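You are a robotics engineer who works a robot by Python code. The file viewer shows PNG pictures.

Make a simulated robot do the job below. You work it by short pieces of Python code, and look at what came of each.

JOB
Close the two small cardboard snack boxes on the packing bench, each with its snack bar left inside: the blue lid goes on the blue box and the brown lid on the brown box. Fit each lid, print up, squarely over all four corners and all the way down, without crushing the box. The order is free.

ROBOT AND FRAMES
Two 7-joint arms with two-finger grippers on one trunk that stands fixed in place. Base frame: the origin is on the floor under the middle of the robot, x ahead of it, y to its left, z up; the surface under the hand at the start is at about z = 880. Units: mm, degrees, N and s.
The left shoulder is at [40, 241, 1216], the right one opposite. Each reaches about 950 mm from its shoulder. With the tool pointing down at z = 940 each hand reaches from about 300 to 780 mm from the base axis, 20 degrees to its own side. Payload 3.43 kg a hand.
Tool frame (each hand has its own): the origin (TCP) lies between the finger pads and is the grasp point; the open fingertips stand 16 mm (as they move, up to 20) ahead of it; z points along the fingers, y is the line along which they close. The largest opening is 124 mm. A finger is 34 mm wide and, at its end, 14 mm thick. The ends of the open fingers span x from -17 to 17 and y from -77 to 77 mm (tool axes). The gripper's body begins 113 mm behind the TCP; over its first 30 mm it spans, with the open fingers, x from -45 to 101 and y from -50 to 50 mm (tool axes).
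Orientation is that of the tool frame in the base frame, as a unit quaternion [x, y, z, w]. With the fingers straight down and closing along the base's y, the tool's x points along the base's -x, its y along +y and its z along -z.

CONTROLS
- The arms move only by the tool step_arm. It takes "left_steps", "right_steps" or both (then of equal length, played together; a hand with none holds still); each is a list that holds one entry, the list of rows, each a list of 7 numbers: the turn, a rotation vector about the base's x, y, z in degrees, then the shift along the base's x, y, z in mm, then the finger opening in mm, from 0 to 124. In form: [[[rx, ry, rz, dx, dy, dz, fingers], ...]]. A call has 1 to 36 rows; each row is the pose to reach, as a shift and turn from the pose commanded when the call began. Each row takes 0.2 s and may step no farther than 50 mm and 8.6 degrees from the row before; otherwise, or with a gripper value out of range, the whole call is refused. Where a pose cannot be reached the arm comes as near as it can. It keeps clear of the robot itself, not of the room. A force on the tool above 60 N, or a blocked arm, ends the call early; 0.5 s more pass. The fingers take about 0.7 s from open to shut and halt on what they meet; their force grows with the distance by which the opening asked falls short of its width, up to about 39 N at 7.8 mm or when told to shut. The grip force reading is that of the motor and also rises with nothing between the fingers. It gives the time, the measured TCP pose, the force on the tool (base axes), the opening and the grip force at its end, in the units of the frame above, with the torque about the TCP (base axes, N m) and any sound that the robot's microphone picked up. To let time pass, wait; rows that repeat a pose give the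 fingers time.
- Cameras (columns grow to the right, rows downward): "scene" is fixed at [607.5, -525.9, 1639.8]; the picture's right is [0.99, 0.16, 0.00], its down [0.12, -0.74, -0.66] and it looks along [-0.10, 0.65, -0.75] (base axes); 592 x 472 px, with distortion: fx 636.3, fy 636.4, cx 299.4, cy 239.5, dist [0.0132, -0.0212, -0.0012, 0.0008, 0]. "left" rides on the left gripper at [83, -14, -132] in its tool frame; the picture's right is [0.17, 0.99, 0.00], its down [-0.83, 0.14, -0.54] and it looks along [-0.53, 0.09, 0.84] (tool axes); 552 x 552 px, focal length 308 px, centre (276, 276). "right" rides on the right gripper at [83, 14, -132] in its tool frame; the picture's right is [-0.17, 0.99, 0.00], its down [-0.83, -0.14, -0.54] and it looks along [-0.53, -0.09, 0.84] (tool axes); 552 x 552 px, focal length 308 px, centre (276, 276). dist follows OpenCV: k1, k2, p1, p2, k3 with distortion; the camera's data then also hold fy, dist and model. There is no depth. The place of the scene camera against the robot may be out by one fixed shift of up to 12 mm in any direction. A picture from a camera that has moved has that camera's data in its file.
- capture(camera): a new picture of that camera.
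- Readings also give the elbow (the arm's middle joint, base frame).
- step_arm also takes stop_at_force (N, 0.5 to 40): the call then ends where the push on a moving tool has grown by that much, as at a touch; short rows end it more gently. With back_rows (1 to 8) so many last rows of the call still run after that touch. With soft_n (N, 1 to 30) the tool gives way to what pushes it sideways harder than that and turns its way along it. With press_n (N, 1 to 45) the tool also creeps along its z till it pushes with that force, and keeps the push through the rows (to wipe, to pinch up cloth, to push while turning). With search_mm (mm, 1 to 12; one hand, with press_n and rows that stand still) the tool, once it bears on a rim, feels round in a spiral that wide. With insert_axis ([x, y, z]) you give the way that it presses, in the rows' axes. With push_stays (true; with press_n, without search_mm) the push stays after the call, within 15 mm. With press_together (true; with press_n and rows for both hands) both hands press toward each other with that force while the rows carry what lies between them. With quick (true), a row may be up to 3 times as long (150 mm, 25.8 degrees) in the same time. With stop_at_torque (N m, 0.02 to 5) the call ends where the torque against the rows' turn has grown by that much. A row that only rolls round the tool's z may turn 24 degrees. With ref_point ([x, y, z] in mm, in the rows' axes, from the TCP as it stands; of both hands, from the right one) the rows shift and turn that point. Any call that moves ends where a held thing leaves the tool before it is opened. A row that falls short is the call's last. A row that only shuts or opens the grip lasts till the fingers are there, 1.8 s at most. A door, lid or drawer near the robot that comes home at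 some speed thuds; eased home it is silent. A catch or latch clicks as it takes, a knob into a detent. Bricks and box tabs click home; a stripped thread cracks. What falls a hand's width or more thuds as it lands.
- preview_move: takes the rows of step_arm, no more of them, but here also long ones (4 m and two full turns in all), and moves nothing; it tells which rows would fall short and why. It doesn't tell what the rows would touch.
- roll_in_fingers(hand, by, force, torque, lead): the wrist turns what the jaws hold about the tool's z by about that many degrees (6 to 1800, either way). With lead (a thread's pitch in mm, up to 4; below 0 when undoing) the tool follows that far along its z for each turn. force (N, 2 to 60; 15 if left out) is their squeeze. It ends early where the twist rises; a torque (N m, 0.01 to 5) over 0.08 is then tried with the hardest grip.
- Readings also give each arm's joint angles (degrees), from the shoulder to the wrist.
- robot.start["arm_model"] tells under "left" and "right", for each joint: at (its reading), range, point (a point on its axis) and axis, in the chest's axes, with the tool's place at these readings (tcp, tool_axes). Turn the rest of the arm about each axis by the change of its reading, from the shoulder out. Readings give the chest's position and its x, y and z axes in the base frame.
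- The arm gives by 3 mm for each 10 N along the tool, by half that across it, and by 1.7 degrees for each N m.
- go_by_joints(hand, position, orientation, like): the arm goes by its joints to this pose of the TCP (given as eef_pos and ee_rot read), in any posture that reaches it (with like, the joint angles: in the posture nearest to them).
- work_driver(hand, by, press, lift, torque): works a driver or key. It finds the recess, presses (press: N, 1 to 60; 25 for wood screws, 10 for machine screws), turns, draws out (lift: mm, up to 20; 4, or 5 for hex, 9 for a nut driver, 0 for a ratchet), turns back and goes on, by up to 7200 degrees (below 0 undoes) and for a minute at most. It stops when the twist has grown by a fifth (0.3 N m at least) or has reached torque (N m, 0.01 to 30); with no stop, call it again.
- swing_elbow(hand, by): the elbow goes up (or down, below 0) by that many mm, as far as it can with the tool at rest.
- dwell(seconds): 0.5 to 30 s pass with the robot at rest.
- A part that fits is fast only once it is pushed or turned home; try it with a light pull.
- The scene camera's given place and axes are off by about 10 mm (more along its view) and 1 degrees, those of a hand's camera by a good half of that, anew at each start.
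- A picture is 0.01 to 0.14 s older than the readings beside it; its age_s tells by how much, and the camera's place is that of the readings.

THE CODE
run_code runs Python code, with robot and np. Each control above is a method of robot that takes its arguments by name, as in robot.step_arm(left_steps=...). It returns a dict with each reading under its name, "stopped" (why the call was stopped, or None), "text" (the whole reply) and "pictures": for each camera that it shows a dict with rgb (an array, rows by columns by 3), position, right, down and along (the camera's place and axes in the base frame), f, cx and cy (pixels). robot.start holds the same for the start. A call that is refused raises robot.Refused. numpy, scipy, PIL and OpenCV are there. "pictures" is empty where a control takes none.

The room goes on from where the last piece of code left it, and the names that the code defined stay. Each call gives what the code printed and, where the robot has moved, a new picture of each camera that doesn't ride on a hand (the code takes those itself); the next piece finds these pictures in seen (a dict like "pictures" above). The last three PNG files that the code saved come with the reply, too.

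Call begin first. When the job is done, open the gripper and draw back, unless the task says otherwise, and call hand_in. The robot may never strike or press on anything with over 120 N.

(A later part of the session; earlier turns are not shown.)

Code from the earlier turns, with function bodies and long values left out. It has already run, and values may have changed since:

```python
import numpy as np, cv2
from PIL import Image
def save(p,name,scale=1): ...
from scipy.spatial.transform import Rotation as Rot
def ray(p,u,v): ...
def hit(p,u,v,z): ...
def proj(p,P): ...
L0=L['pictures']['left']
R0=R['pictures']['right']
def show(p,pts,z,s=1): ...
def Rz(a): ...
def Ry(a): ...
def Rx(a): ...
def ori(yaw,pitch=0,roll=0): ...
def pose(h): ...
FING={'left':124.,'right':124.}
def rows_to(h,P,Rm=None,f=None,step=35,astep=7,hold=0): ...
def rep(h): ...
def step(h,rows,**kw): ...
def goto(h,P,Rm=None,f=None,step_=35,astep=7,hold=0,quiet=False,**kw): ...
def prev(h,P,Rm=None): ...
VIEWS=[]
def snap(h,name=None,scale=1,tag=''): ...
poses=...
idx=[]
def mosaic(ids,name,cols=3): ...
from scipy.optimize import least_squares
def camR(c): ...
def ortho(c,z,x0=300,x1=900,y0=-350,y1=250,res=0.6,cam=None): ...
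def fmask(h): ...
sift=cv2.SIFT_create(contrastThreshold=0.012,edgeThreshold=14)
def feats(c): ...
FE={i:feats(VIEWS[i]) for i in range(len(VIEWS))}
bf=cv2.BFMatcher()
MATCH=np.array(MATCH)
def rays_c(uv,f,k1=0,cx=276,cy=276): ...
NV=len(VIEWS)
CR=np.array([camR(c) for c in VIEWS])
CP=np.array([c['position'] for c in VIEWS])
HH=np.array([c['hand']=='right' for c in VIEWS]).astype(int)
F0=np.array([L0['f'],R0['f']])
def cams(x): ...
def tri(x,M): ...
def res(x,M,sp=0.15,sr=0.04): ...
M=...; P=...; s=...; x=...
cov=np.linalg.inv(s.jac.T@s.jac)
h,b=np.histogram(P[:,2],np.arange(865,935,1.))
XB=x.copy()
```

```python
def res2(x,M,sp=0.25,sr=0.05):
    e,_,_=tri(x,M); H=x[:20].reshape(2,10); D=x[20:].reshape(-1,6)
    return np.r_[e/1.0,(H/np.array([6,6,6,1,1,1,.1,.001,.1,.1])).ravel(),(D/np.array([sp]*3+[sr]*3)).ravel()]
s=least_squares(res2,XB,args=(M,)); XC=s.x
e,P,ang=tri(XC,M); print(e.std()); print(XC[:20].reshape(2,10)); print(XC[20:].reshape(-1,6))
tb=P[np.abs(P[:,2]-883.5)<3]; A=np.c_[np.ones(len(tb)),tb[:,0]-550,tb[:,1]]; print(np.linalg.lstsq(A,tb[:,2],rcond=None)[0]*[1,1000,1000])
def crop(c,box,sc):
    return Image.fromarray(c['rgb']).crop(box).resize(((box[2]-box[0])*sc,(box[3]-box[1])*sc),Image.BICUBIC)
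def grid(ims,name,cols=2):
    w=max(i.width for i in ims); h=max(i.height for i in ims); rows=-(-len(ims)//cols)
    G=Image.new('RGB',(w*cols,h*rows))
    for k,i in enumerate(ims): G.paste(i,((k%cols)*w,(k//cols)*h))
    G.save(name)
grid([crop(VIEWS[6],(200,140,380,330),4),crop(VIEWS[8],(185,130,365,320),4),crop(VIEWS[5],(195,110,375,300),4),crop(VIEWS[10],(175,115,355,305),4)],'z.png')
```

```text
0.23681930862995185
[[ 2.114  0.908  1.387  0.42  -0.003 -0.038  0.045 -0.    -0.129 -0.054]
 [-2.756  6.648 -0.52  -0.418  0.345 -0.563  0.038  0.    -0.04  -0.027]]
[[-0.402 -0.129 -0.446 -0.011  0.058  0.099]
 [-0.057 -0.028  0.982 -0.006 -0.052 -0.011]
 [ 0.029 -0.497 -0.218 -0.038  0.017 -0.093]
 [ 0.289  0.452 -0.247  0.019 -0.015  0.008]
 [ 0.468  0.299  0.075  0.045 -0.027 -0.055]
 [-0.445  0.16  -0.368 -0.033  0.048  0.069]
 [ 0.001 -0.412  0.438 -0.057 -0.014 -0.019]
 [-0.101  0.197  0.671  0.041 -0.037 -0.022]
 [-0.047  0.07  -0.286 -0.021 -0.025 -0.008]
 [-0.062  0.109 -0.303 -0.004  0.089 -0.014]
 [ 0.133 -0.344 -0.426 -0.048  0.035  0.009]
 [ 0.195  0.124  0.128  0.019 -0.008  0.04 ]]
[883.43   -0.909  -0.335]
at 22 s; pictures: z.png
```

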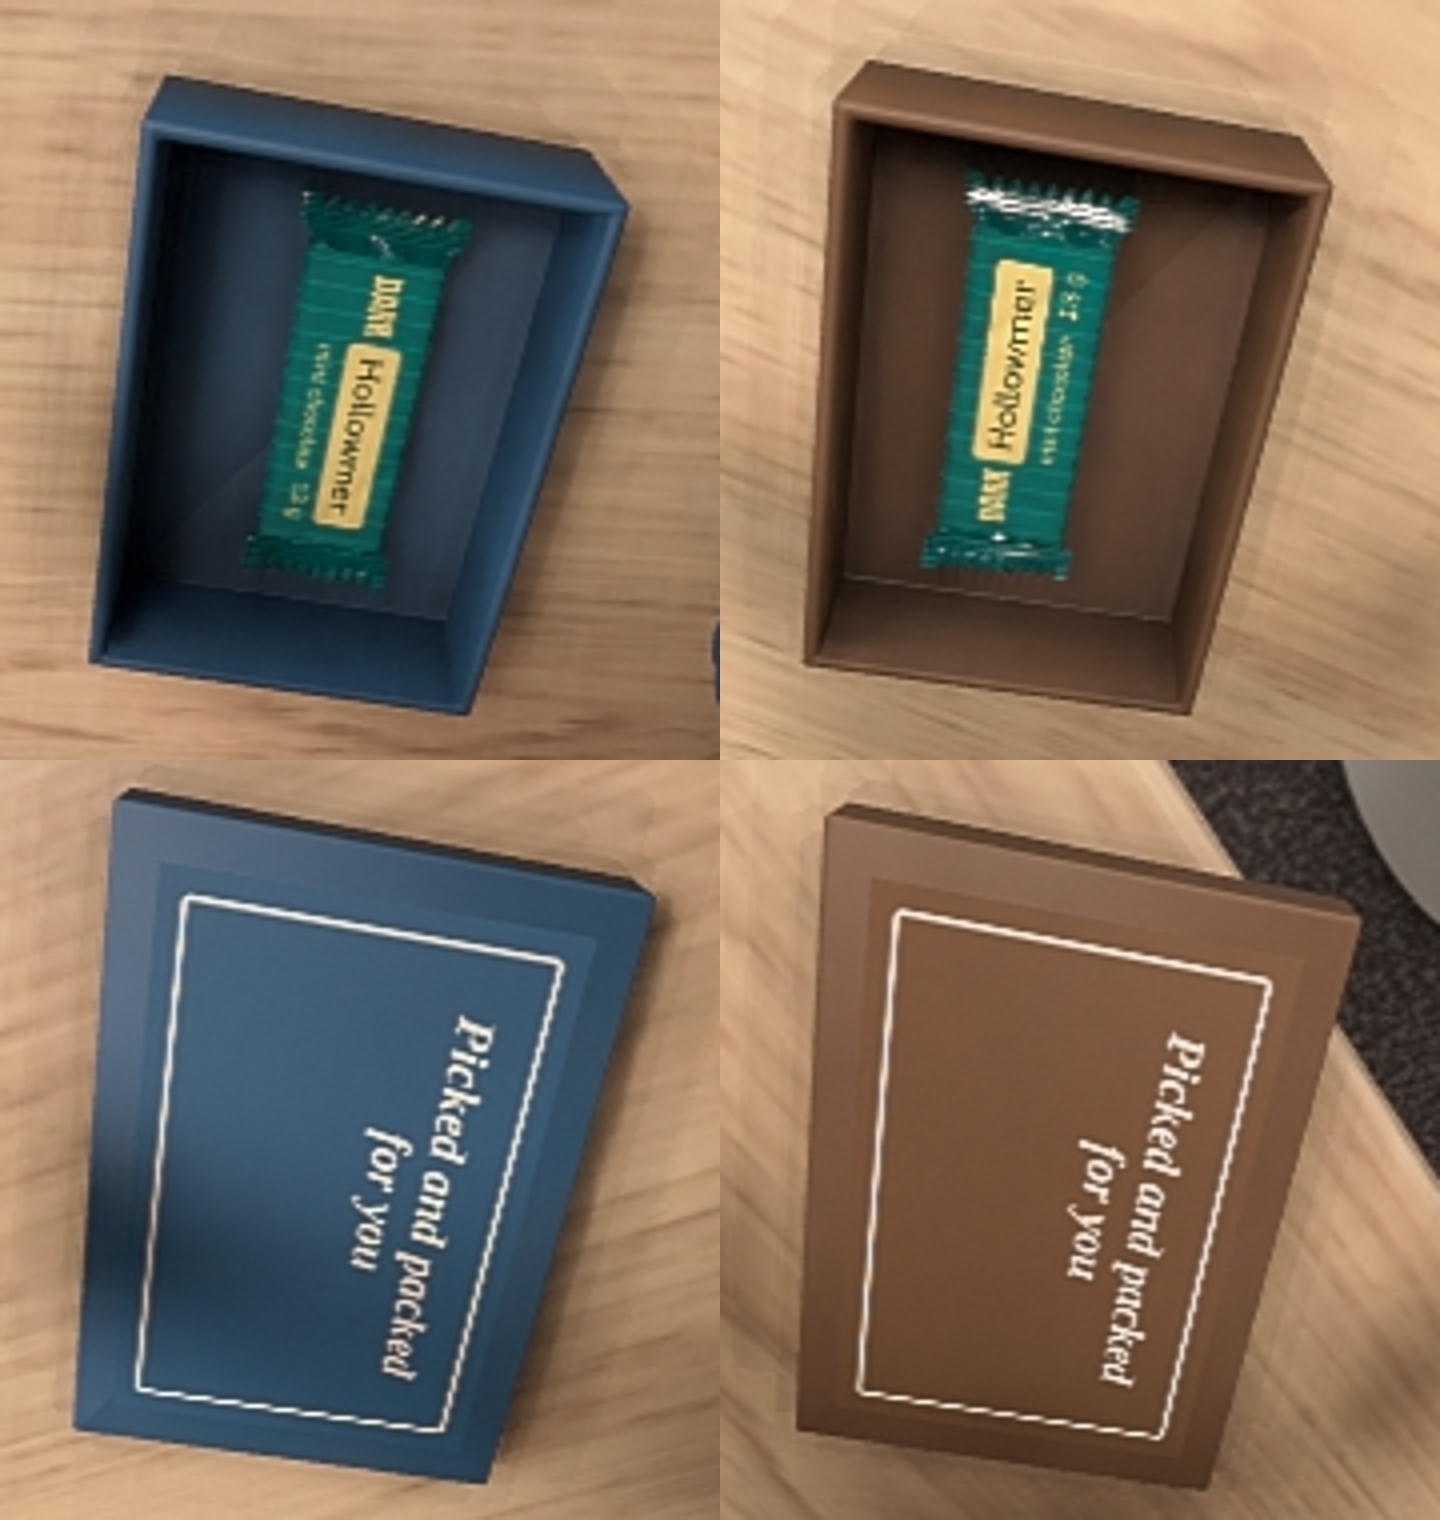

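```python
from scipy.ndimage import map_coordinates
from scipy.spatial import ConvexHull
Rs,Ps,HC=cams(XC)
def mkcam(Rm,P,c): return dict(position=P,right=Rm[:,0],down=Rm[:,1],along=Rm[:,2],f=308.4,cx=275.9,cy=275.95,rgb=c['rgb'],hand=c['hand'])
CAM={i:mkcam(Rs[i],Ps[i],VIEWS[i]) for i in range(NV)}
def calcam(c):
    H=HC[int(c['hand']=='right')]; R_=camR(c)
    return mkcam(R_@Rot.from_rotvec(H[3:6],degrees=True).as_matrix(),c['position']+R_@H[:3],c)
ZT=883.4
SG=np.array([[1,1],[-1,1],[-1,-1],[1,-1]])
def cub(q,zb=None):
    cx,cy,yaw,Lx,Wy,zt=q[:6]; zb=ZT if zb is None else zb
    xy=(SG*[Lx/2,Wy/2])@Rz(yaw)[:2,:2].T+[cx,cy]
    return np.r_[np.c_[xy,np.full(4,zt)],np.c_[xy,np.full(4,zb)]]
def edge_pts(cam,a,b,cen,rng=3,mask=None,minc=25,n=None,trim=0.1):
    Ln=np.linalg.norm(b-a)
    if Ln<8: return np.zeros((0,2))
    t=(b-a)/Ln; nr=np.array([-t[1],t[0]])
    if nr@((a+b)/2-cen)<0: nr=-nr
    ss=np.arange(max(2,trim*Ln),Ln-max(2,trim*Ln),2.0); ds=np.arange(-rng-2,rng+2.01,0.25)
    g=cam['rgb'].astype(float)@np.array([.5,.4,.1])
    out=[]
    for s_ in ss:
        p=a+t*s_
        if not(6<p[0]<546 and 6<p[1]<546): continue
        if mask is not None and mask[int(p[1]),int(p[0])]==0: continue
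        pr=np.mean([map_coordinates(g,((p+t*o)[None]+ds[:,None]*nr)[:,::-1].T,order=1) for o in(-.7,0,.7)],0)
        gr=pr[4:]-pr[:-4]; dd=ds[2:-2]; ok=np.abs(dd)<=rng
        k=np.argmax(np.where(ok,gr,-1e9))
        if gr[k]<minc*0.5: continue
        lo,hi=max(0,k-5),min(len(gr),k+6); w=np.clip(gr[lo:hi]-0.25*gr[k],0,None)
        out.append(p+nr*(w@dd[lo:hi]/w.sum()))
    return np.array(out).reshape(-1,2)
def fit_cub(q,camlist,fix=(),verbose=True,rngs=(7,3,1.5,1.5),zb=None):
    q=np.array(q,float); free=[k for k in range(6) if k not in fix]
    for rng in rngs:
        obs=[]
        for ci,cam in enumerate(camlist):
            V=cub(q,zb)
            if ((V-cam['position'])@cam['along']).min()<30: continue
            uv=proj(cam,V); hv=ConvexHull(uv).vertices
            for a,b in zip(hv,np.roll(hv,-1)):
                pts=edge_pts(cam,uv[a],uv[b],uv.mean(0),rng,cam.get('mask',fmask(cam['hand'])))
                if len(pts)>2: obs.append((ci,a,b,pts))
        def rf(z,split=False):
            qq=q.copy(); qq[free]=z; V=cub(qq,zb); o=[]
            for ci,a,b,pts in obs:
                uv=proj(camlist[ci],V[[a,b]]); t=uv[1]-uv[0]; t/=np.linalg.norm(t)
                o.append((pts-uv[0])@np.array([t[1],-t[0]]))
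            return o if split else np.concatenate(o)
        s=least_squares(rf,q[free],loss='cauchy',f_scale=0.4); q[free]=s.x
    if verbose: print(np.round(q,2),'n',len(s.fun),'med',np.median(np.abs(s.fun)).round(3))
    return q,obs,rf(q[free],True)
OBJ={}
init={'blid':[476,36,-19,108,78,900],'nlid':[417,-117,52,111,78,900],'bbox':[666,130,2,104,71,916],'nbox':[630,-66,26,105,72,916]}
for k,q in init.items():
    print(k); OBJ[k],obs,rr=fit_cub(q,[CAM[i] for i in range(4,12)],rngs=(10,7,5,3,1.5,1.5))
    fit_cub(OBJ[k],[CAM[i] for i in range(0,12)],rngs=(1.5,1.5))
def overlay(cam,Vs,box,sc=4,col=(0,255,0)):
    im=np.array(crop(cam,box,sc))
    for V in Vs:
        uv=(proj(cam,V)-box[:2]+0.5)*sc-0.5
        E=[(0,1),(1,2),(2,3),(3,0)]+([(4,5),(5,6),(6,7),(7,4),(0,4),(1,5),(2,6),(3,7)] if len(V)==8 else [])
        for a,b in E: cv2.line(im,tuple((uv[a]*16).astype(int).tolist()),tuple((uv[b]*16).astype(int).tolist()),col,1,cv2.LINE_AA,4)
    return Image.fromarray(im)
grid([overlay(CAM[6],[cub(OBJ['bbox'])],(200,140,380,330)),overlay(CAM[8],[cub(OBJ['nbox'])],(185,130,365,320)),overlay(CAM[5],[cub(OBJ['blid'])],(195,110,375,300)),overlay(CAM[10],[cub(OBJ['nlid'])],(175,115,355,305))],'z.png')
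```

```text
blid
[477.41  35.91 -19.65 115.    72.32 899.25] n 1008 med 0.149
[477.47  35.99 -19.69 115.01  72.26 899.3 ] n 1525 med 0.154
nlid
[ 416.67 -121.64   51.44  102.39   72.26  899.62] n 643 med 0.125
[ 416.62 -121.59   51.47  102.49   72.42  899.52] n 1083 med 0.138
bbox
[680.88 140.09   1.56 109.27  79.65 916.51] n 829 med 0.098
[680.86 140.09   1.56 109.26  79.6  916.53] n 1074 med 0.096
nbox
[644.6  -67.47  26.02 109.65  79.58 916.45] n 1037 med 0.125
[644.61 -67.43  26.03 109.62  79.58 916.46] n 1527 med 0.109
at 22 s; pictures: z.png
```

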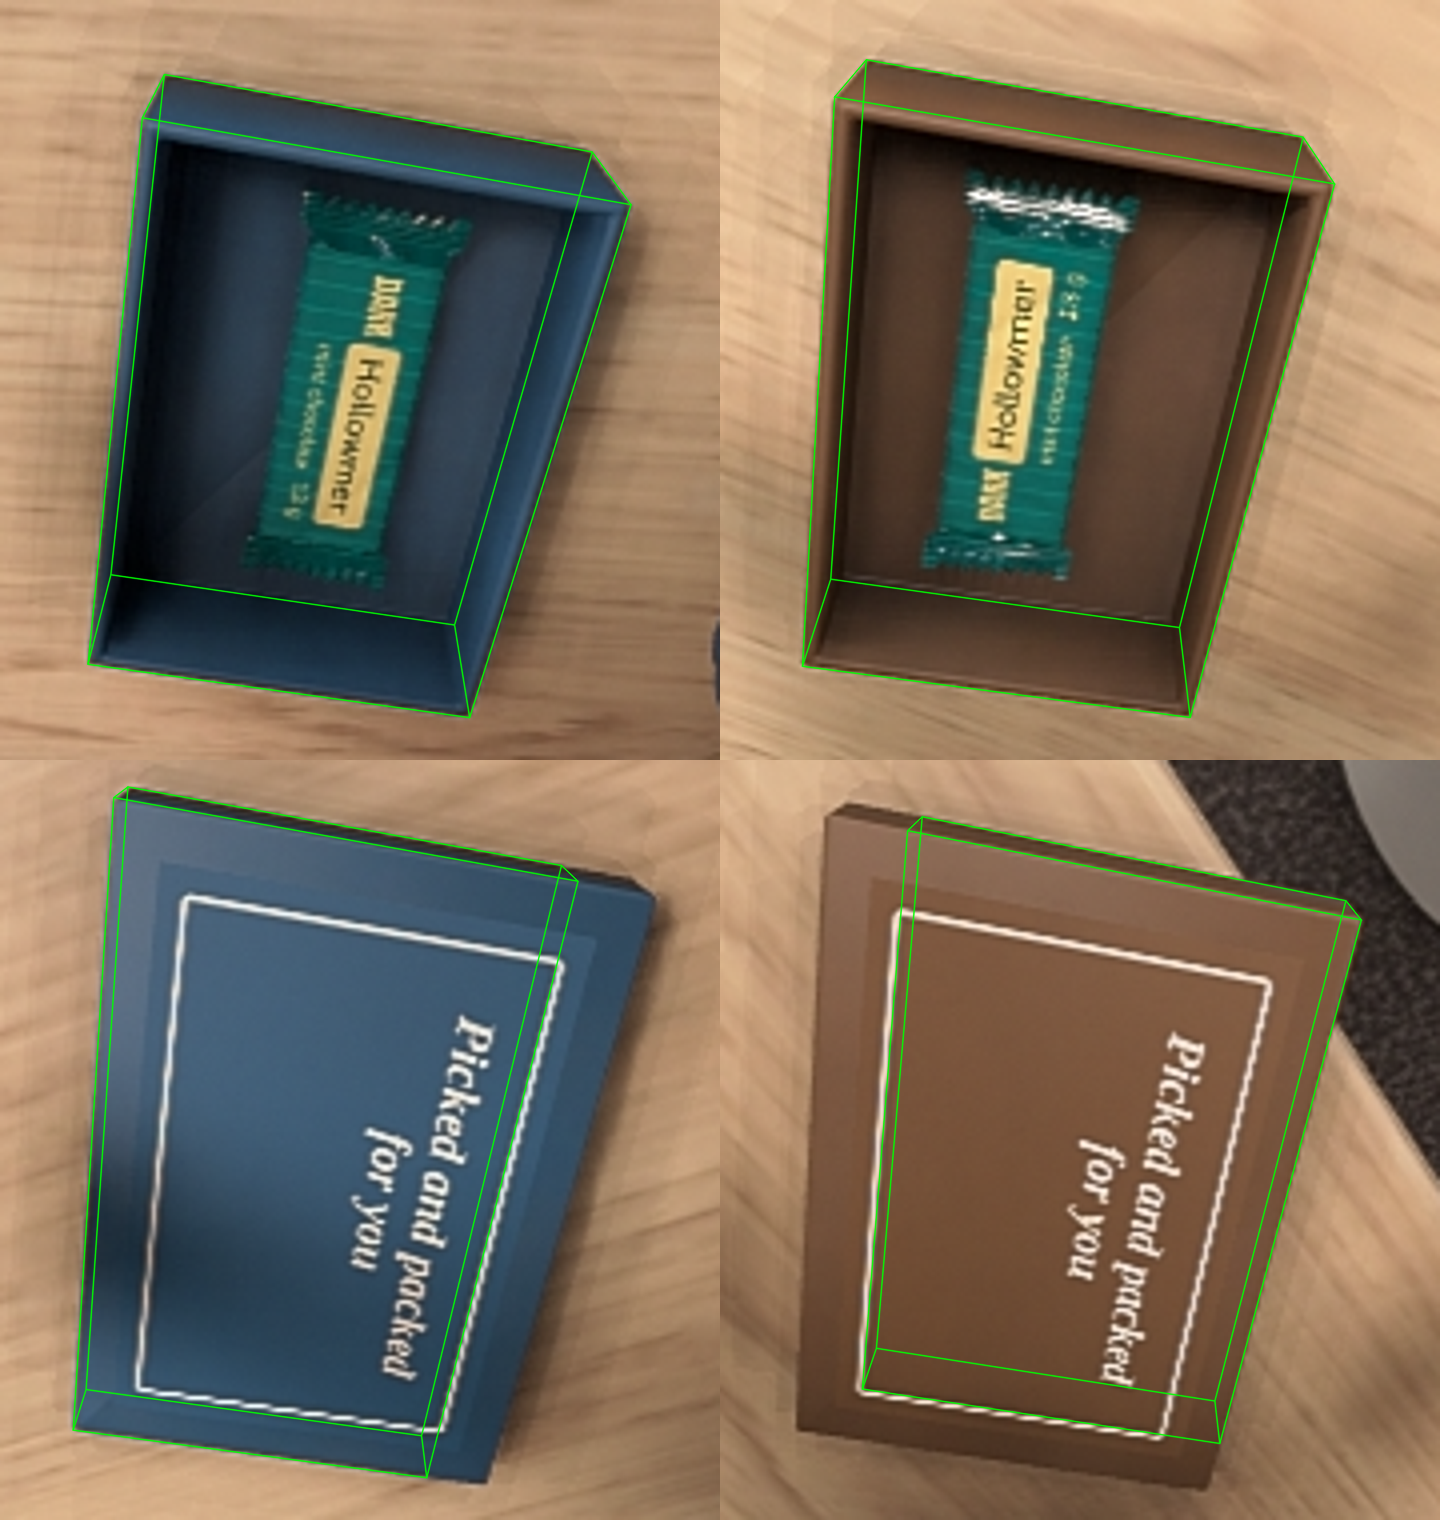

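```python
def u(a): return np.array([np.cos(np.radians(a)),np.sin(np.radians(a))])
q=OBJ['blid'].copy(); q[:2]+=6.3*u(-19.65+90); q[4]=85
OBJ['blid'],_,_=fit_cub(q,[CAM[i] for i in range(4,12)],rngs=(3,2,1.5,1.5))
q=OBJ['nlid'].copy(); q[:2]+=-6.3*u(51.44+90)+6.3*u(51.44); q[4]=85;q[3]=115
OBJ['nlid'],_,_=fit_cub(q,[CAM[i] for i in range(4,12)],rngs=(3,2,1.5,1.5))
def ridge_pts(cam,a,b,rng=3,mask=None):
    Ln=np.linalg.norm(b-a); t=(b-a)/Ln; nr=np.array([-t[1],t[0]])
    ds=np.arange(-rng-2.5,rng+2.51,0.25); g=cam['rgb'].astype(float).mean(2); out=[]
    for s_ in np.arange(4,Ln-4,2.0):
        p=a+t*s_
        if not(6<p[0]<546 and 6<p[1]<546): continue
        if mask is not None and mask[int(p[1]),int(p[0])]==0: continue
        pr=np.mean([map_coordinates(g,((p+t*o)[None]+ds[:,None]*nr)[:,::-1].T,order=1) for o in(-.7,0,.7)],0)
        k=np.argmax(np.where(np.abs(ds)<=rng,pr,-1)); base=max(pr[max(k-10,0)],pr[min(k+10,len(pr)-1)])
        if pr[k]-base<25: continue
        lo,hi=max(0,k-10),k+11; w=np.clip(pr[lo:hi]-base-0.2*(pr[k]-base),0,None)
        out.append(p+nr*(w@ds[lo:hi]/w.sum()))
    return np.array(out).reshape(-1,2)
def fit_frame(q,camlist,fix=(),rngs=(5,3,1.5)):
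    q=np.array(q,float); free=[k for k in range(6) if k not in fix]
    for rng in rngs:
        obs=[]
        for ci,cam in enumerate(camlist):
            V=cub(q)[:4]
            if ((V-cam['position'])@cam['along']).min()<30: continue
            uv=proj(cam,V)
            for a in range(4):
                pts=ridge_pts(cam,uv[a],uv[(a+1)%4],rng,fmask(cam['hand']))
                if len(pts)>2: obs.append((ci,a,(a+1)%4,pts))
        def rf(z):
            qq=q.copy(); qq[free]=z; V=cub(qq); o=[]
            for ci,a,b,pts in obs:
                uv=proj(camlist[ci],V[[a,b]]); t=uv[1]-uv[0]; t/=np.linalg.norm(t)
                o.append((pts-uv[0])@np.array([t[1],-t[0]]))
            return np.concatenate(o)
        s=least_squares(rf,q[free],loss='cauchy',f_scale=0.4); q[free]=s.x
    print('frame',np.round(q,2),len(s.fun),np.median(np.abs(s.fun)).round(3)); return q
FR={}
for k in('blid','nlid'):
    q=OBJ[k].copy(); q[3]-=24; q[4]-=24
    FR[k]=fit_frame(q,[CAM[i] for i in range(4,12)])
grid([overlay(CAM[5],[cub(OBJ['blid']),cub(FR['blid'])[:4]],(195,110,375,300)),overlay(CAM[10],[cub(OBJ['nlid']),cub(FR['nlid'])[:4]],(175,115,355,305))],'z.png')
```

```text
[479.58  41.96 -19.65 115.06  85.18 899.03] n 975 med 0.127
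[ 425.48 -120.71   51.47  114.93   84.96  899.4 ] n 737 med 0.119
frame [479.61  41.76 -19.71  91.19  60.9  899.74] 896 0.079
frame [ 425.51 -120.68   51.46   91.05   60.85  899.84] 876 0.046
at 22 s; pictures: z.png
```

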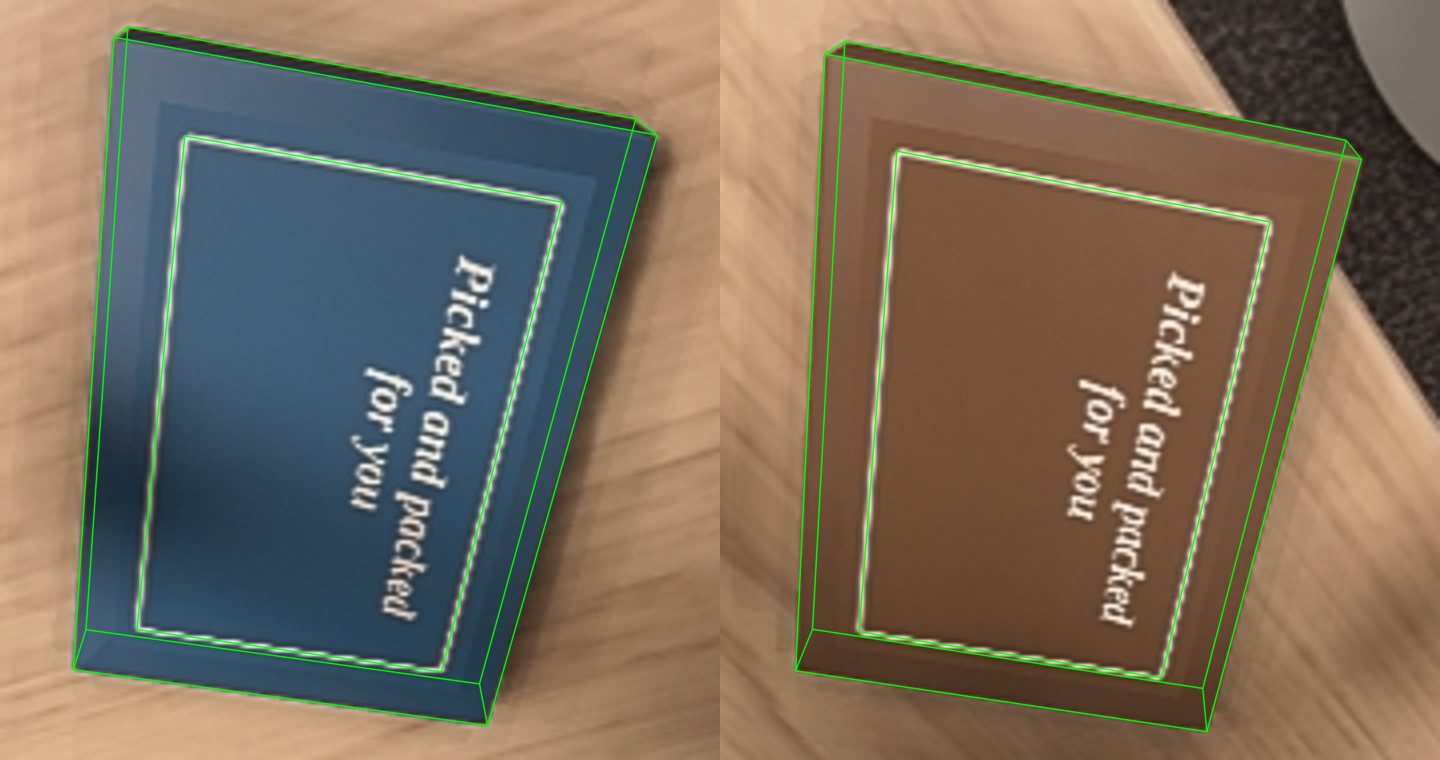

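```python
np.set_printoptions(precision=2,suppress=True)
q=FR['blid']
prev('left',[q[0],q[1],905],ori(q[2]))
goto('left',[q[0],q[1],990],ori(q[2]),f=104,hold=1)
r=goto('left',[q[0],q[1],935],ori(q[2]),f=104,hold=3)
print(r['left_joint angles'])
c=snap('left'); cc=calcam(c)
overlay(cc,[cub(OBJ['blid'])],(0,0,552,552),2).save('l.png')
```

```text
every row is in reach
left p [479.8  40.7 990.4] ypr [-19.58, 0.25, 0.07] F [0.0, 0.3, -0.2] M [0.01, -0.01, 0.02] gap 103.9 gf 0.1 stopped None t 24.0
left p [481.3  41.9 935. ] ypr [-19.92, -0.11, 0.02] F [0.8, -0.1, -1.2] M [0.01, -0.01, 0.0] gap 103.9 gf 0.1 stopped None t 25.1
[88.9, 24.1, -94.4, 103.3, -124.5, 103.1, -152.7]
at 25 s; pictures: scene, l.png
```

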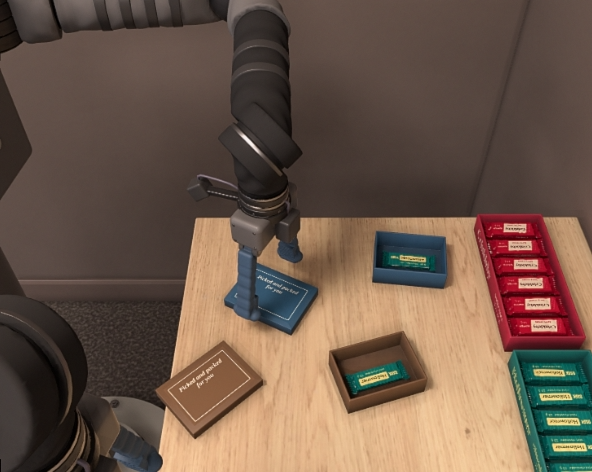

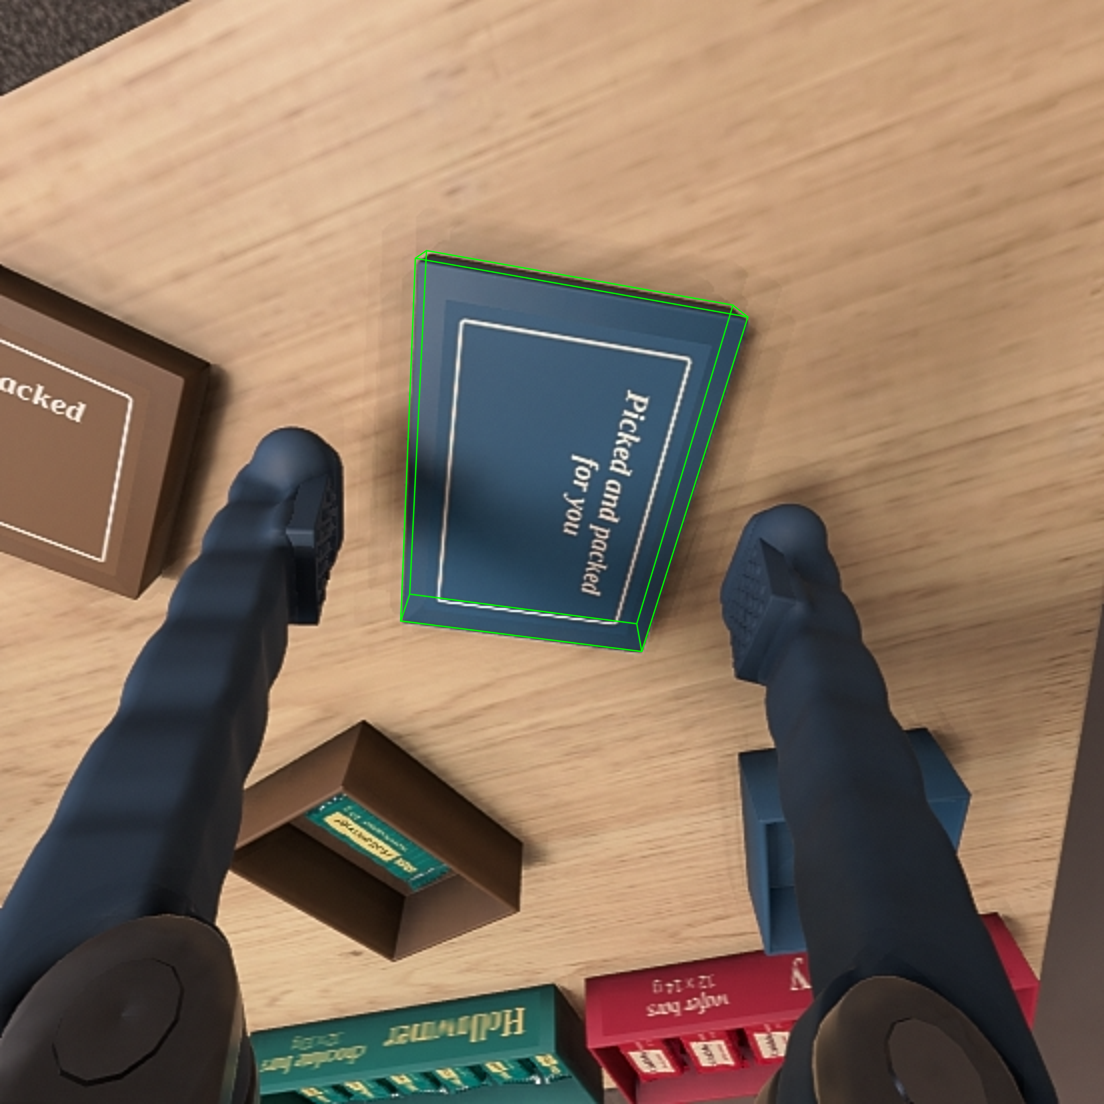

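```python
goto('left',[q[0],q[1],912],ori(q[2]),f=104,step_=12,hold=2)
rows=[[0,0,0,0,0,-k*1.5,104] for k in range(1,11)]
r=step('left',rows,stop_at_force=3); rep('left'); print(r['text'])
c=snap('left'); cc=calcam(c)
overlay(cc,[cub(OBJ['blid'])],(0,0,552,552),2).save('l.png')
```

```text
left p [478.7  42.4 912. ] ypr [-19.45, -0.13, -0.09] F [-0.6, 0.0, -0.7] M [-0.02, 0.0, 0.0] gap 103.9 gf 0.2 stopped None t 26.0
left p [477.8  41.8 898.8] ypr [-19.45, -0.02, -0.11] F [-0.5, -0.1, 2.1] M [-0.01, 0.02, -0.04] gap 103.9 gf 0.1 stopped None t 28.4
clock: 28.4
left_eef_pos: [477.8, 41.8, 898.8]
left_ee_rot: [0.169, 0.986, -0.001, 0.0]
left_ft_force: [-0.5, -0.1, 2.1]
left_moment: [-0.01, 0.02, -0.04]
left_finger_gap: 103.9
left_gripper_force: 0.1
left_joint angles: [85.6, 23.8, -96.2, 102.7, -126.6, 100.0, -150.8]
left_elbow: [384.2, 358.9, 1188.0]
right_eef_pos: [420.4, -379.5, 1099.9]
right_ee_rot: [0.087, 0.996, -0.001, -0.001]
right_ft_force: [0.4, -1.2, -1.0]
right_moment: [0.01, -0.01, 0.0]
right_finger_gap: 124.1
right_gripper_force: 0.1
right_joint angles: [115.5, 72.9, -97.8, 115.6, -121.2, 127.3, -171.5]
right_elbow: [164.7, -579.9, 1272.3]
left joints allow a turn about the tool's z of: [30.0, -350.0]
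chest position: [-0.2, 0.7, 1215.6]
chest axes: [[1.0, 0.0, 0.0001], [0.0, 1.0, 0.0], [-0.0001, 0.0, 1.0]]
at 28 s; pictures: scene, l.png
```

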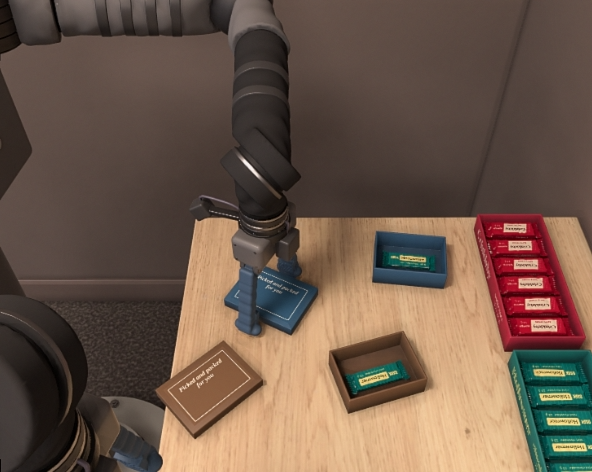

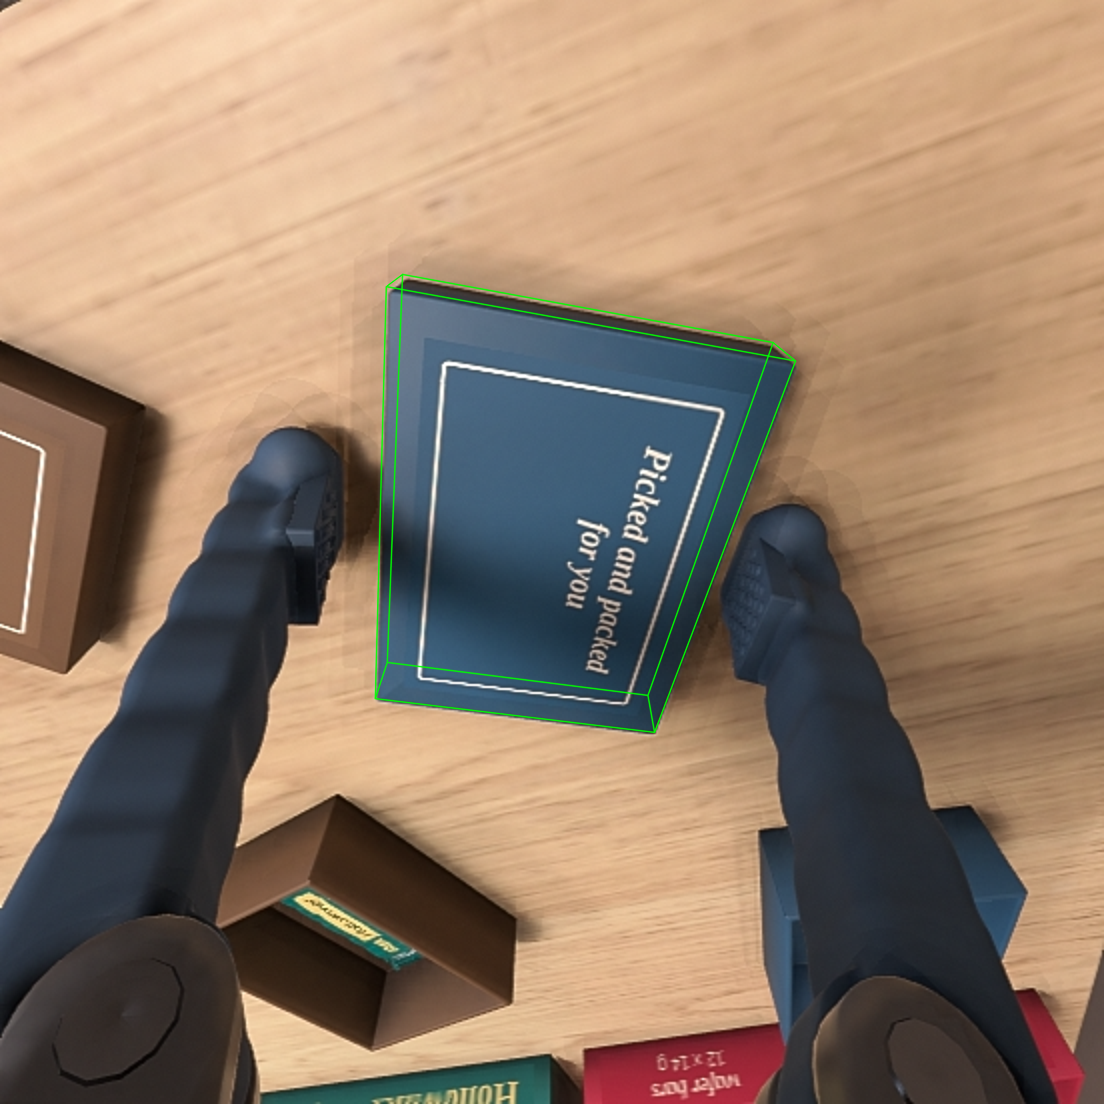

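```python
# map of fixed features
e,P,ang=tri(XC,M)
from collections import defaultdict
acc=defaultdict(list)
for m,p,a,ee in zip(M,P,ang,e):
    if abs(ee)>0.5 or a<10: continue
    acc[(int(m[0]),round(float(m[2]),3),round(float(m[3]),3))].append(p); acc[(int(m[1]),round(float(m[4]),3),round(float(m[5]),3))].append(p)
def inside(q,p,mg):
    d=Rz(-q[2])[:2,:2]@(p[:2]-q[:2]); return abs(d[0])<q[3]/2+mg and abs(d[1])<q[4]/2+mg
MP=[];MD=[];MXY=[]
for i in range(NV):
    for uv,d,xy in zip(FE[i]['uv'],FE[i]['d'],FE[i]['xy']):
        k=(i,round(float(uv[0]),3),round(float(uv[1]),3))
        if k not in acc: continue
        ps=np.array(acc[k]); p=np.median(ps,0)
        if any(inside(OBJ[o],p,12) for o in OBJ): continue
        if abs(p[2]-ZT)<2.0 and 360<p[0]<800: p=hit(CAM[i],uv[0],uv[1],ZT)
        elif not(len(ps)>=2 and ps.std(0).max()<1 and 880<p[2]<940): continue
        MP.append(p); MD.append(d)
MP=np.array(MP); MD=np.array(MD); print(len(MP))
def locate(c,verbose=True):
    cc=calcam(c); f=feats(c)
    pr=proj(cc,MP); ok=((MP-cc['position'])@cc['along']>30)&(np.abs(pr-276).max(1)<280)
    ids=np.where(ok)[0]
    mask=(np.linalg.norm(pr[ids][:,None]-f['uv'][None],axis=2)<7).astype(np.uint8)
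    ms=bf.knnMatch(MD[ids],f['d'],k=1,mask=mask)
    g=[m[0] for m in ms if len(m) and m[0].distance<200]
    X=MP[ids[[m.queryIdx for m in g]]]; U=f['uv'][[m.trainIdx for m in g]]
    R0_=np.c_[cc['right'],cc['down'],cc['along']]
    def mk(z): return mkcam(Rot.from_rotvec(z[3:],degrees=True).as_matrix()@R0_,cc['position']+z[:3],c)
    def rf(z): return np.r_[(proj(mk(z),X)-U).ravel(),z[:3]/1.5,z[3:]/0.3]
    z=least_squares(rf,np.zeros(6),loss='soft_l1',f_scale=0.5).x
    s=least_squares(rf,z,loss='cauchy',f_scale=0.5)
    er=np.linalg.norm(s.fun[:-6].reshape(-1,2),axis=1)
    if verbose: print('loc n',len(X),'inl',(er<1).sum(),'med',np.median(er).round(2),'corr',s.x)
    return mk(s.x)
RECT=np.c_[SG*[91.1/2,60.87/2],np.zeros(4)]
def lidpose(cam,P0,Rm0,rngs=(6,3,1.5),prior=(5,3),mask=None):
    z=np.zeros(6)
    def V(z): return RECT@(Rot.from_rotvec(z[3:],degrees=True).as_matrix()@Rm0).T+P0+z[:3]
    for rng in rngs:
        uv=proj(cam,V(z)); obs=[(a,(a+1)%4,ridge_pts(cam,uv[a],uv[(a+1)%4],rng,mask)) for a in range(4)]
        def rf(z):
            uv=proj(cam,V(z)); o=[]
            for a,b,pts in obs:
                t=uv[b]-uv[a]; t/=np.linalg.norm(t); o.append((pts-uv[a])@np.array([t[1],-t[0]]))
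            return np.concatenate(o+[z[:3]/prior[0]*.2,z[3:]/prior[1]*.2])
        s=least_squares(rf,z,loss='cauchy',f_scale=0.4); z=s.x
    Rm=Rot.from_rotvec(z[3:],degrees=True).as_matrix()@Rm0
    print('lid',P0+z[:3],'ypr',Rot.from_matrix(Rm).as_euler('ZYX',degrees=True),'n',[len(o[2]) for o in obs],'med',np.median(np.abs(s.fun)).round(3))
    return P0+z[:3],Rm
cl=locate(c); lp,lR=lidpose(cl,FR['blid'][[0,1,5]],Rz(FR['blid'][2]))
r=step('left',[[0,0,0,1.2,-0.3,5,104]]*2+[[0,0,0,1.2,-0.3,5,90]]*4); rep('left')
r=step('left',[[0,0,0,0,0,0,86]]*5); rep('left')
r=step('left',[[0,0,0,0,0,0,82.5]]*6); rep('left')
c=snap('left','l.png',2); cl=locate(c); lp,lR=lidpose(cl,lp,lR)
```

```text
11718
loc n 1494 inl 1060 med 0.6 corr [-0.63 -0.15  0.06 -0.02  0.08  0.  ]
lid [479.54  41.83 899.83] ypr [-19.73   0.03  -0.08] n [74, 67, 76, 49] med 0.037
left p [479.4  41.5 903.1] ypr [-19.45, -0.02, -0.11] F [0.2, -0.1, 0.5] M [-0.02, 0.02, -0.02] gap 90.1 gf 0.2 stopped None t 30.4
left p [479.4  41.5 903.1] ypr [-19.45, -0.02, -0.11] F [0.8, -0.5, 0.5] M [0.03, -0.01, 0.01] gap 85.9 gf 0.0 stopped None t 31.6
left p [479.4  41.5 903.1] ypr [-19.45, -0.02, -0.11] F [0.8, -0.3, 0.6] M [-0.01, 0.0, 0.0] gap 85.6 gf 9.7 stopped None t 33.0
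loc n 1506 inl 1018 med 0.61 corr [-0.05  0.33 -0.31  0.11  0.05  0.  ]
lid [479.07  39.25 899.84] ypr [-19.28   0.03  -0.07] n [73, 66, 75, 48] med 0.028
at 33 s; pictures: scene, l.png
```

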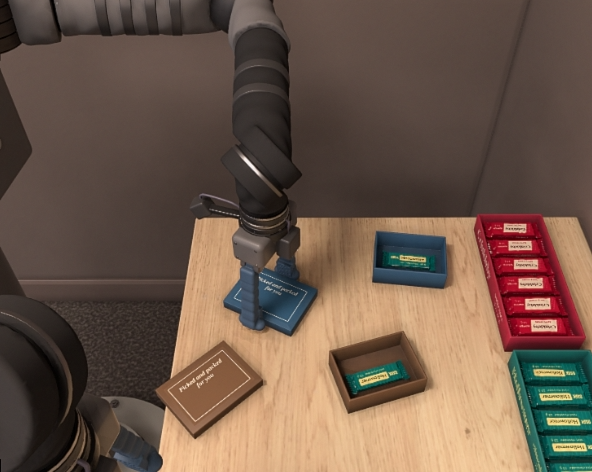

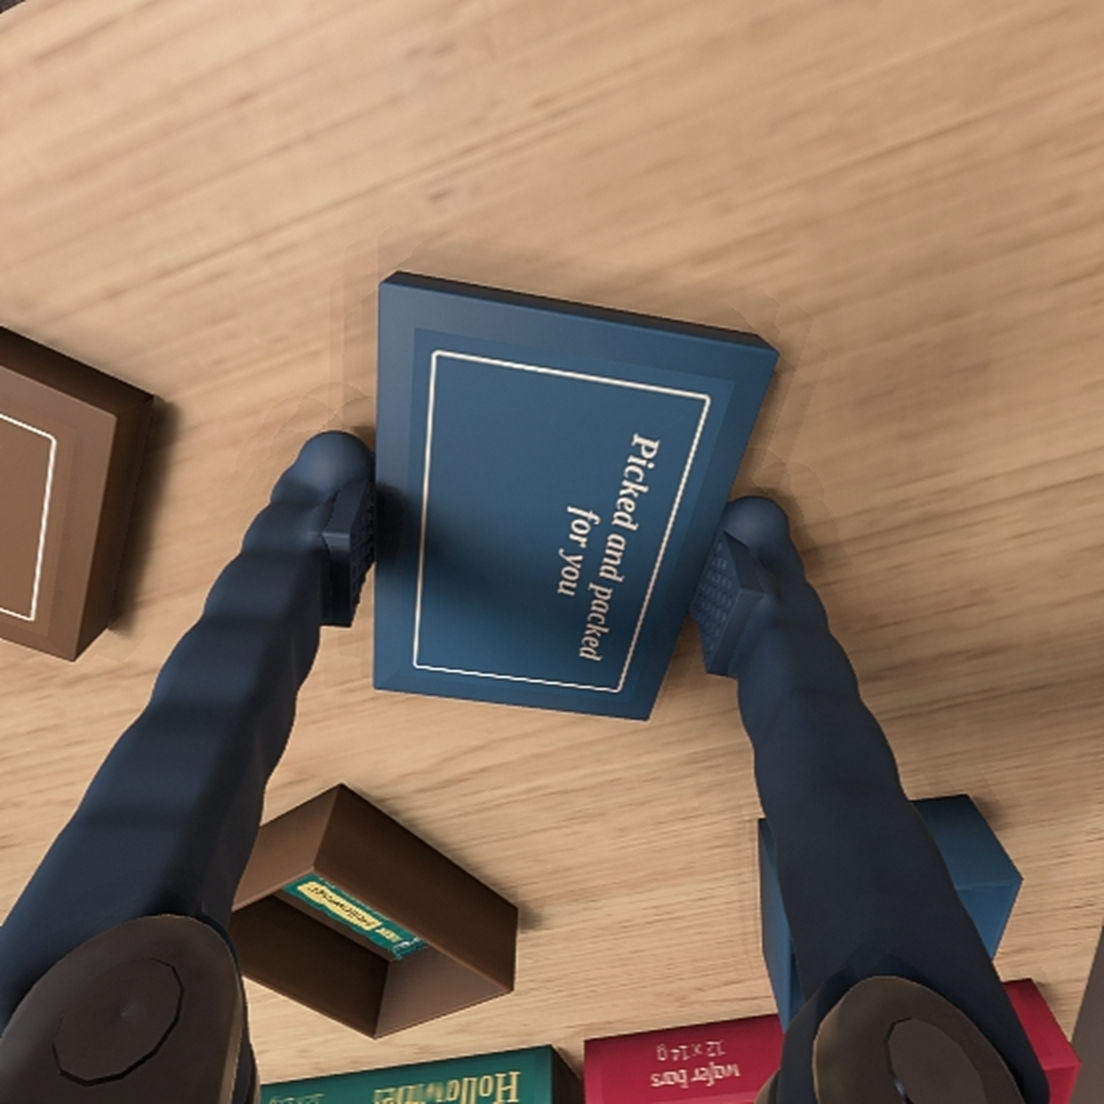

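```python
def cR(cam): return np.c_[cam['right'],cam['down'],cam['along']]
def to_cam(cam,P,Rm): return cR(cam).T@(P-cam['position']),cR(cam).T@Rm
def from_cam(cam,p,r): return cam['position']+cR(cam)@p,cR(cam)@r
INH=to_cam(cl,lp,lR); print(INH[0])
def look(name='l.png',extra=[],box=(126,100,426,400)):
    global c,cl,lp,lR,INH
    c=snap('left'); cl=locate(c); lp,lR=lidpose(cl,*from_cam(cl,*INH))
    new=to_cam(cl,lp,lR); print('in hand shift',cR(cl)@(new[0]-INH[0]),'turn',cR(cl)@Rot.from_matrix(new[1]@INH[1].T).as_rotvec(degrees=True)); INH=new
    if name: overlay(cl,extra,box,4).save(name)
def lid_to(Pt,Rt,step_=30,astep=6,hold=3,**kw):
    # move tool so that the lid (lp,lR) comes to (Pt,Rt)
    p0,_=pose('left'); dR=Rt@lR.T; rv=Rot.from_matrix(dR).as_rotvec(degrees=True)
    d=np.array(Pt)+dR@(p0-lp)-p0
    n=int(max(1,np.ceil(np.linalg.norm(d)/step_),np.ceil(np.linalg.norm(rv)/astep)))
    rows=[list(map(float,list(rv*(i/n))+list(d*(i/n))+[FING['left']])) for i in range(1,n+1)]
    r=step('left',rows+[rows[-1]]*hold,**kw); rep('left'); return r
lid_to(lp+[0,0,62],lR,step_=12); look(None)
B=OBJ['bbox']
lid_to([B[0],B[1],960],Rz(B[2]),step_=22); look(extra=[cub(B)])
```

```text
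[ -2.73  -0.71 158.33]
left p [477.8  41.4 963.8] ypr [-19.45, -0.02, -0.11] F [0.3, 0.9, -0.4] M [-0.02, -0.02, 0.01] gap 85.6 gf 9.6 stopped None t 34.9
loc n 1984 inl 1564 med 0.48 corr [ 0.04 -0.16  0.77  0.02  0.07  0.02]
lid [479.09  39.33 961.75] ypr [-19.28   0.02  -0.08] n [73, 66, 75, 48] med 0.027
in hand shift [0. 0. 0.] turn [-0.  0. -0.]
left p [680.6 142.1 964.1] ypr [1.26, -0.0, 0.11] F [0.0, 0.1, 0.1] M [0.04, 0.01, 0.01] gap 85.6 gf 10.2 stopped None t 37.8
loc n 671 inl 499 med 0.57 corr [-0.59  0.79 -0.36 -0.02  0.18 -0.04]
lid [679.6  140.8  959.96] ypr [ 1.41  0.19 -0.1 ] n [73, 66, 75, 48] med 0.024
in hand shift [-0.01 -0.   -0.01] turn [-0.    0.01 -0.  ]
at 38 s; pictures: scene, l.png
```

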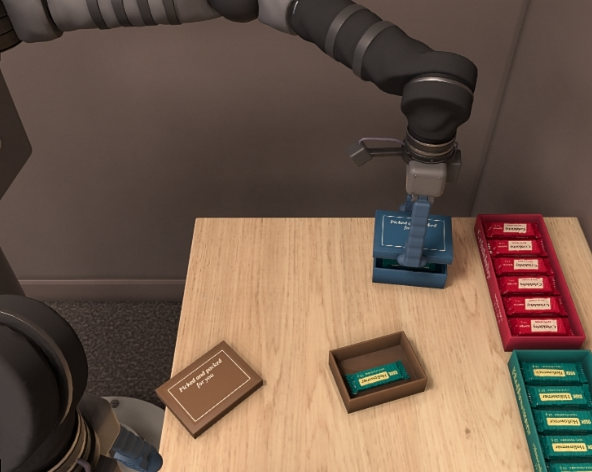

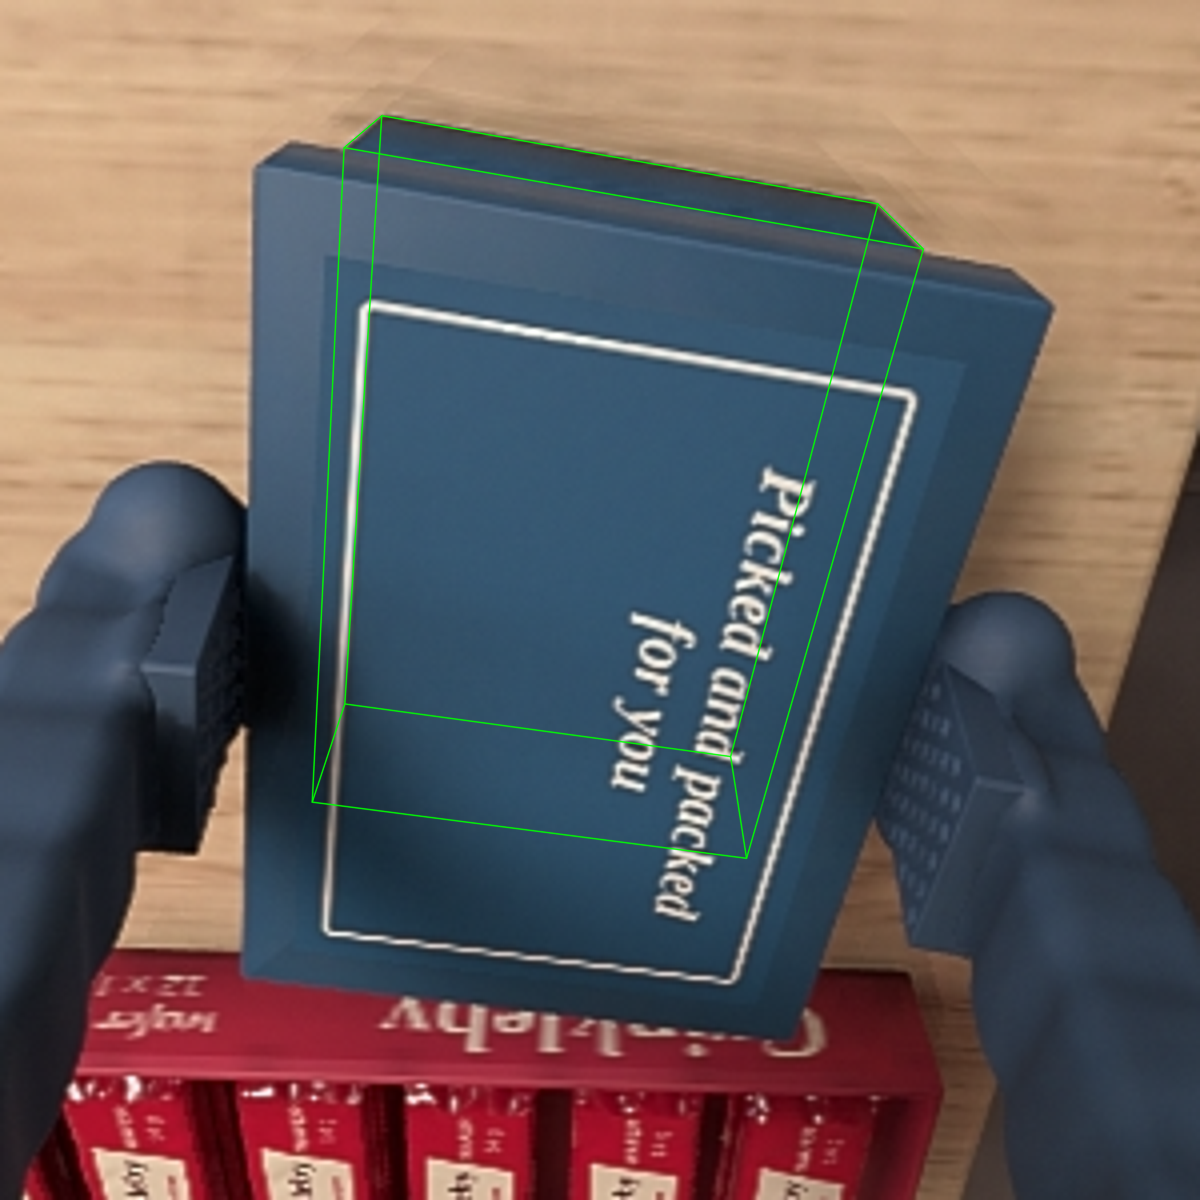

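```python
for it in range(4):
    lid_to([B[0],B[1],935.5],Rz(B[2]),step_=8); look(extra=[cub(B)])
    err=lp-[B[0],B[1],935.5]; ea=Rot.from_matrix(lR@Rz(B[2]).T).as_rotvec(degrees=True); print('ERR',err,ea)
    if np.abs(err[:2]).max()<0.25 and np.abs(ea).max()<0.2: break
```

```text
left p [681.6 141.9 937.9] ypr [1.26, -0.0, 0.11] F [0.0, -0.2, -0.4] M [0.01, 0.01, -0.01] gap 85.6 gf 9.8 stopped None t 39.3
loc n 579 inl 429 med 0.62 corr [-0.84  0.54  0.69 -0.09  0.03 -0.01]
lid [680.97 140.2  935.32] ypr [ 1.41  0.18 -0.11] n [73, 66, 75, 48] med 0.026
in hand shift [ 0. -0. -0.] turn [ 0. -0.  0.]
ERR [ 0.09  0.11 -0.18] [-0.12  0.18 -0.15]
at 39 s; pictures: scene, l.png
```

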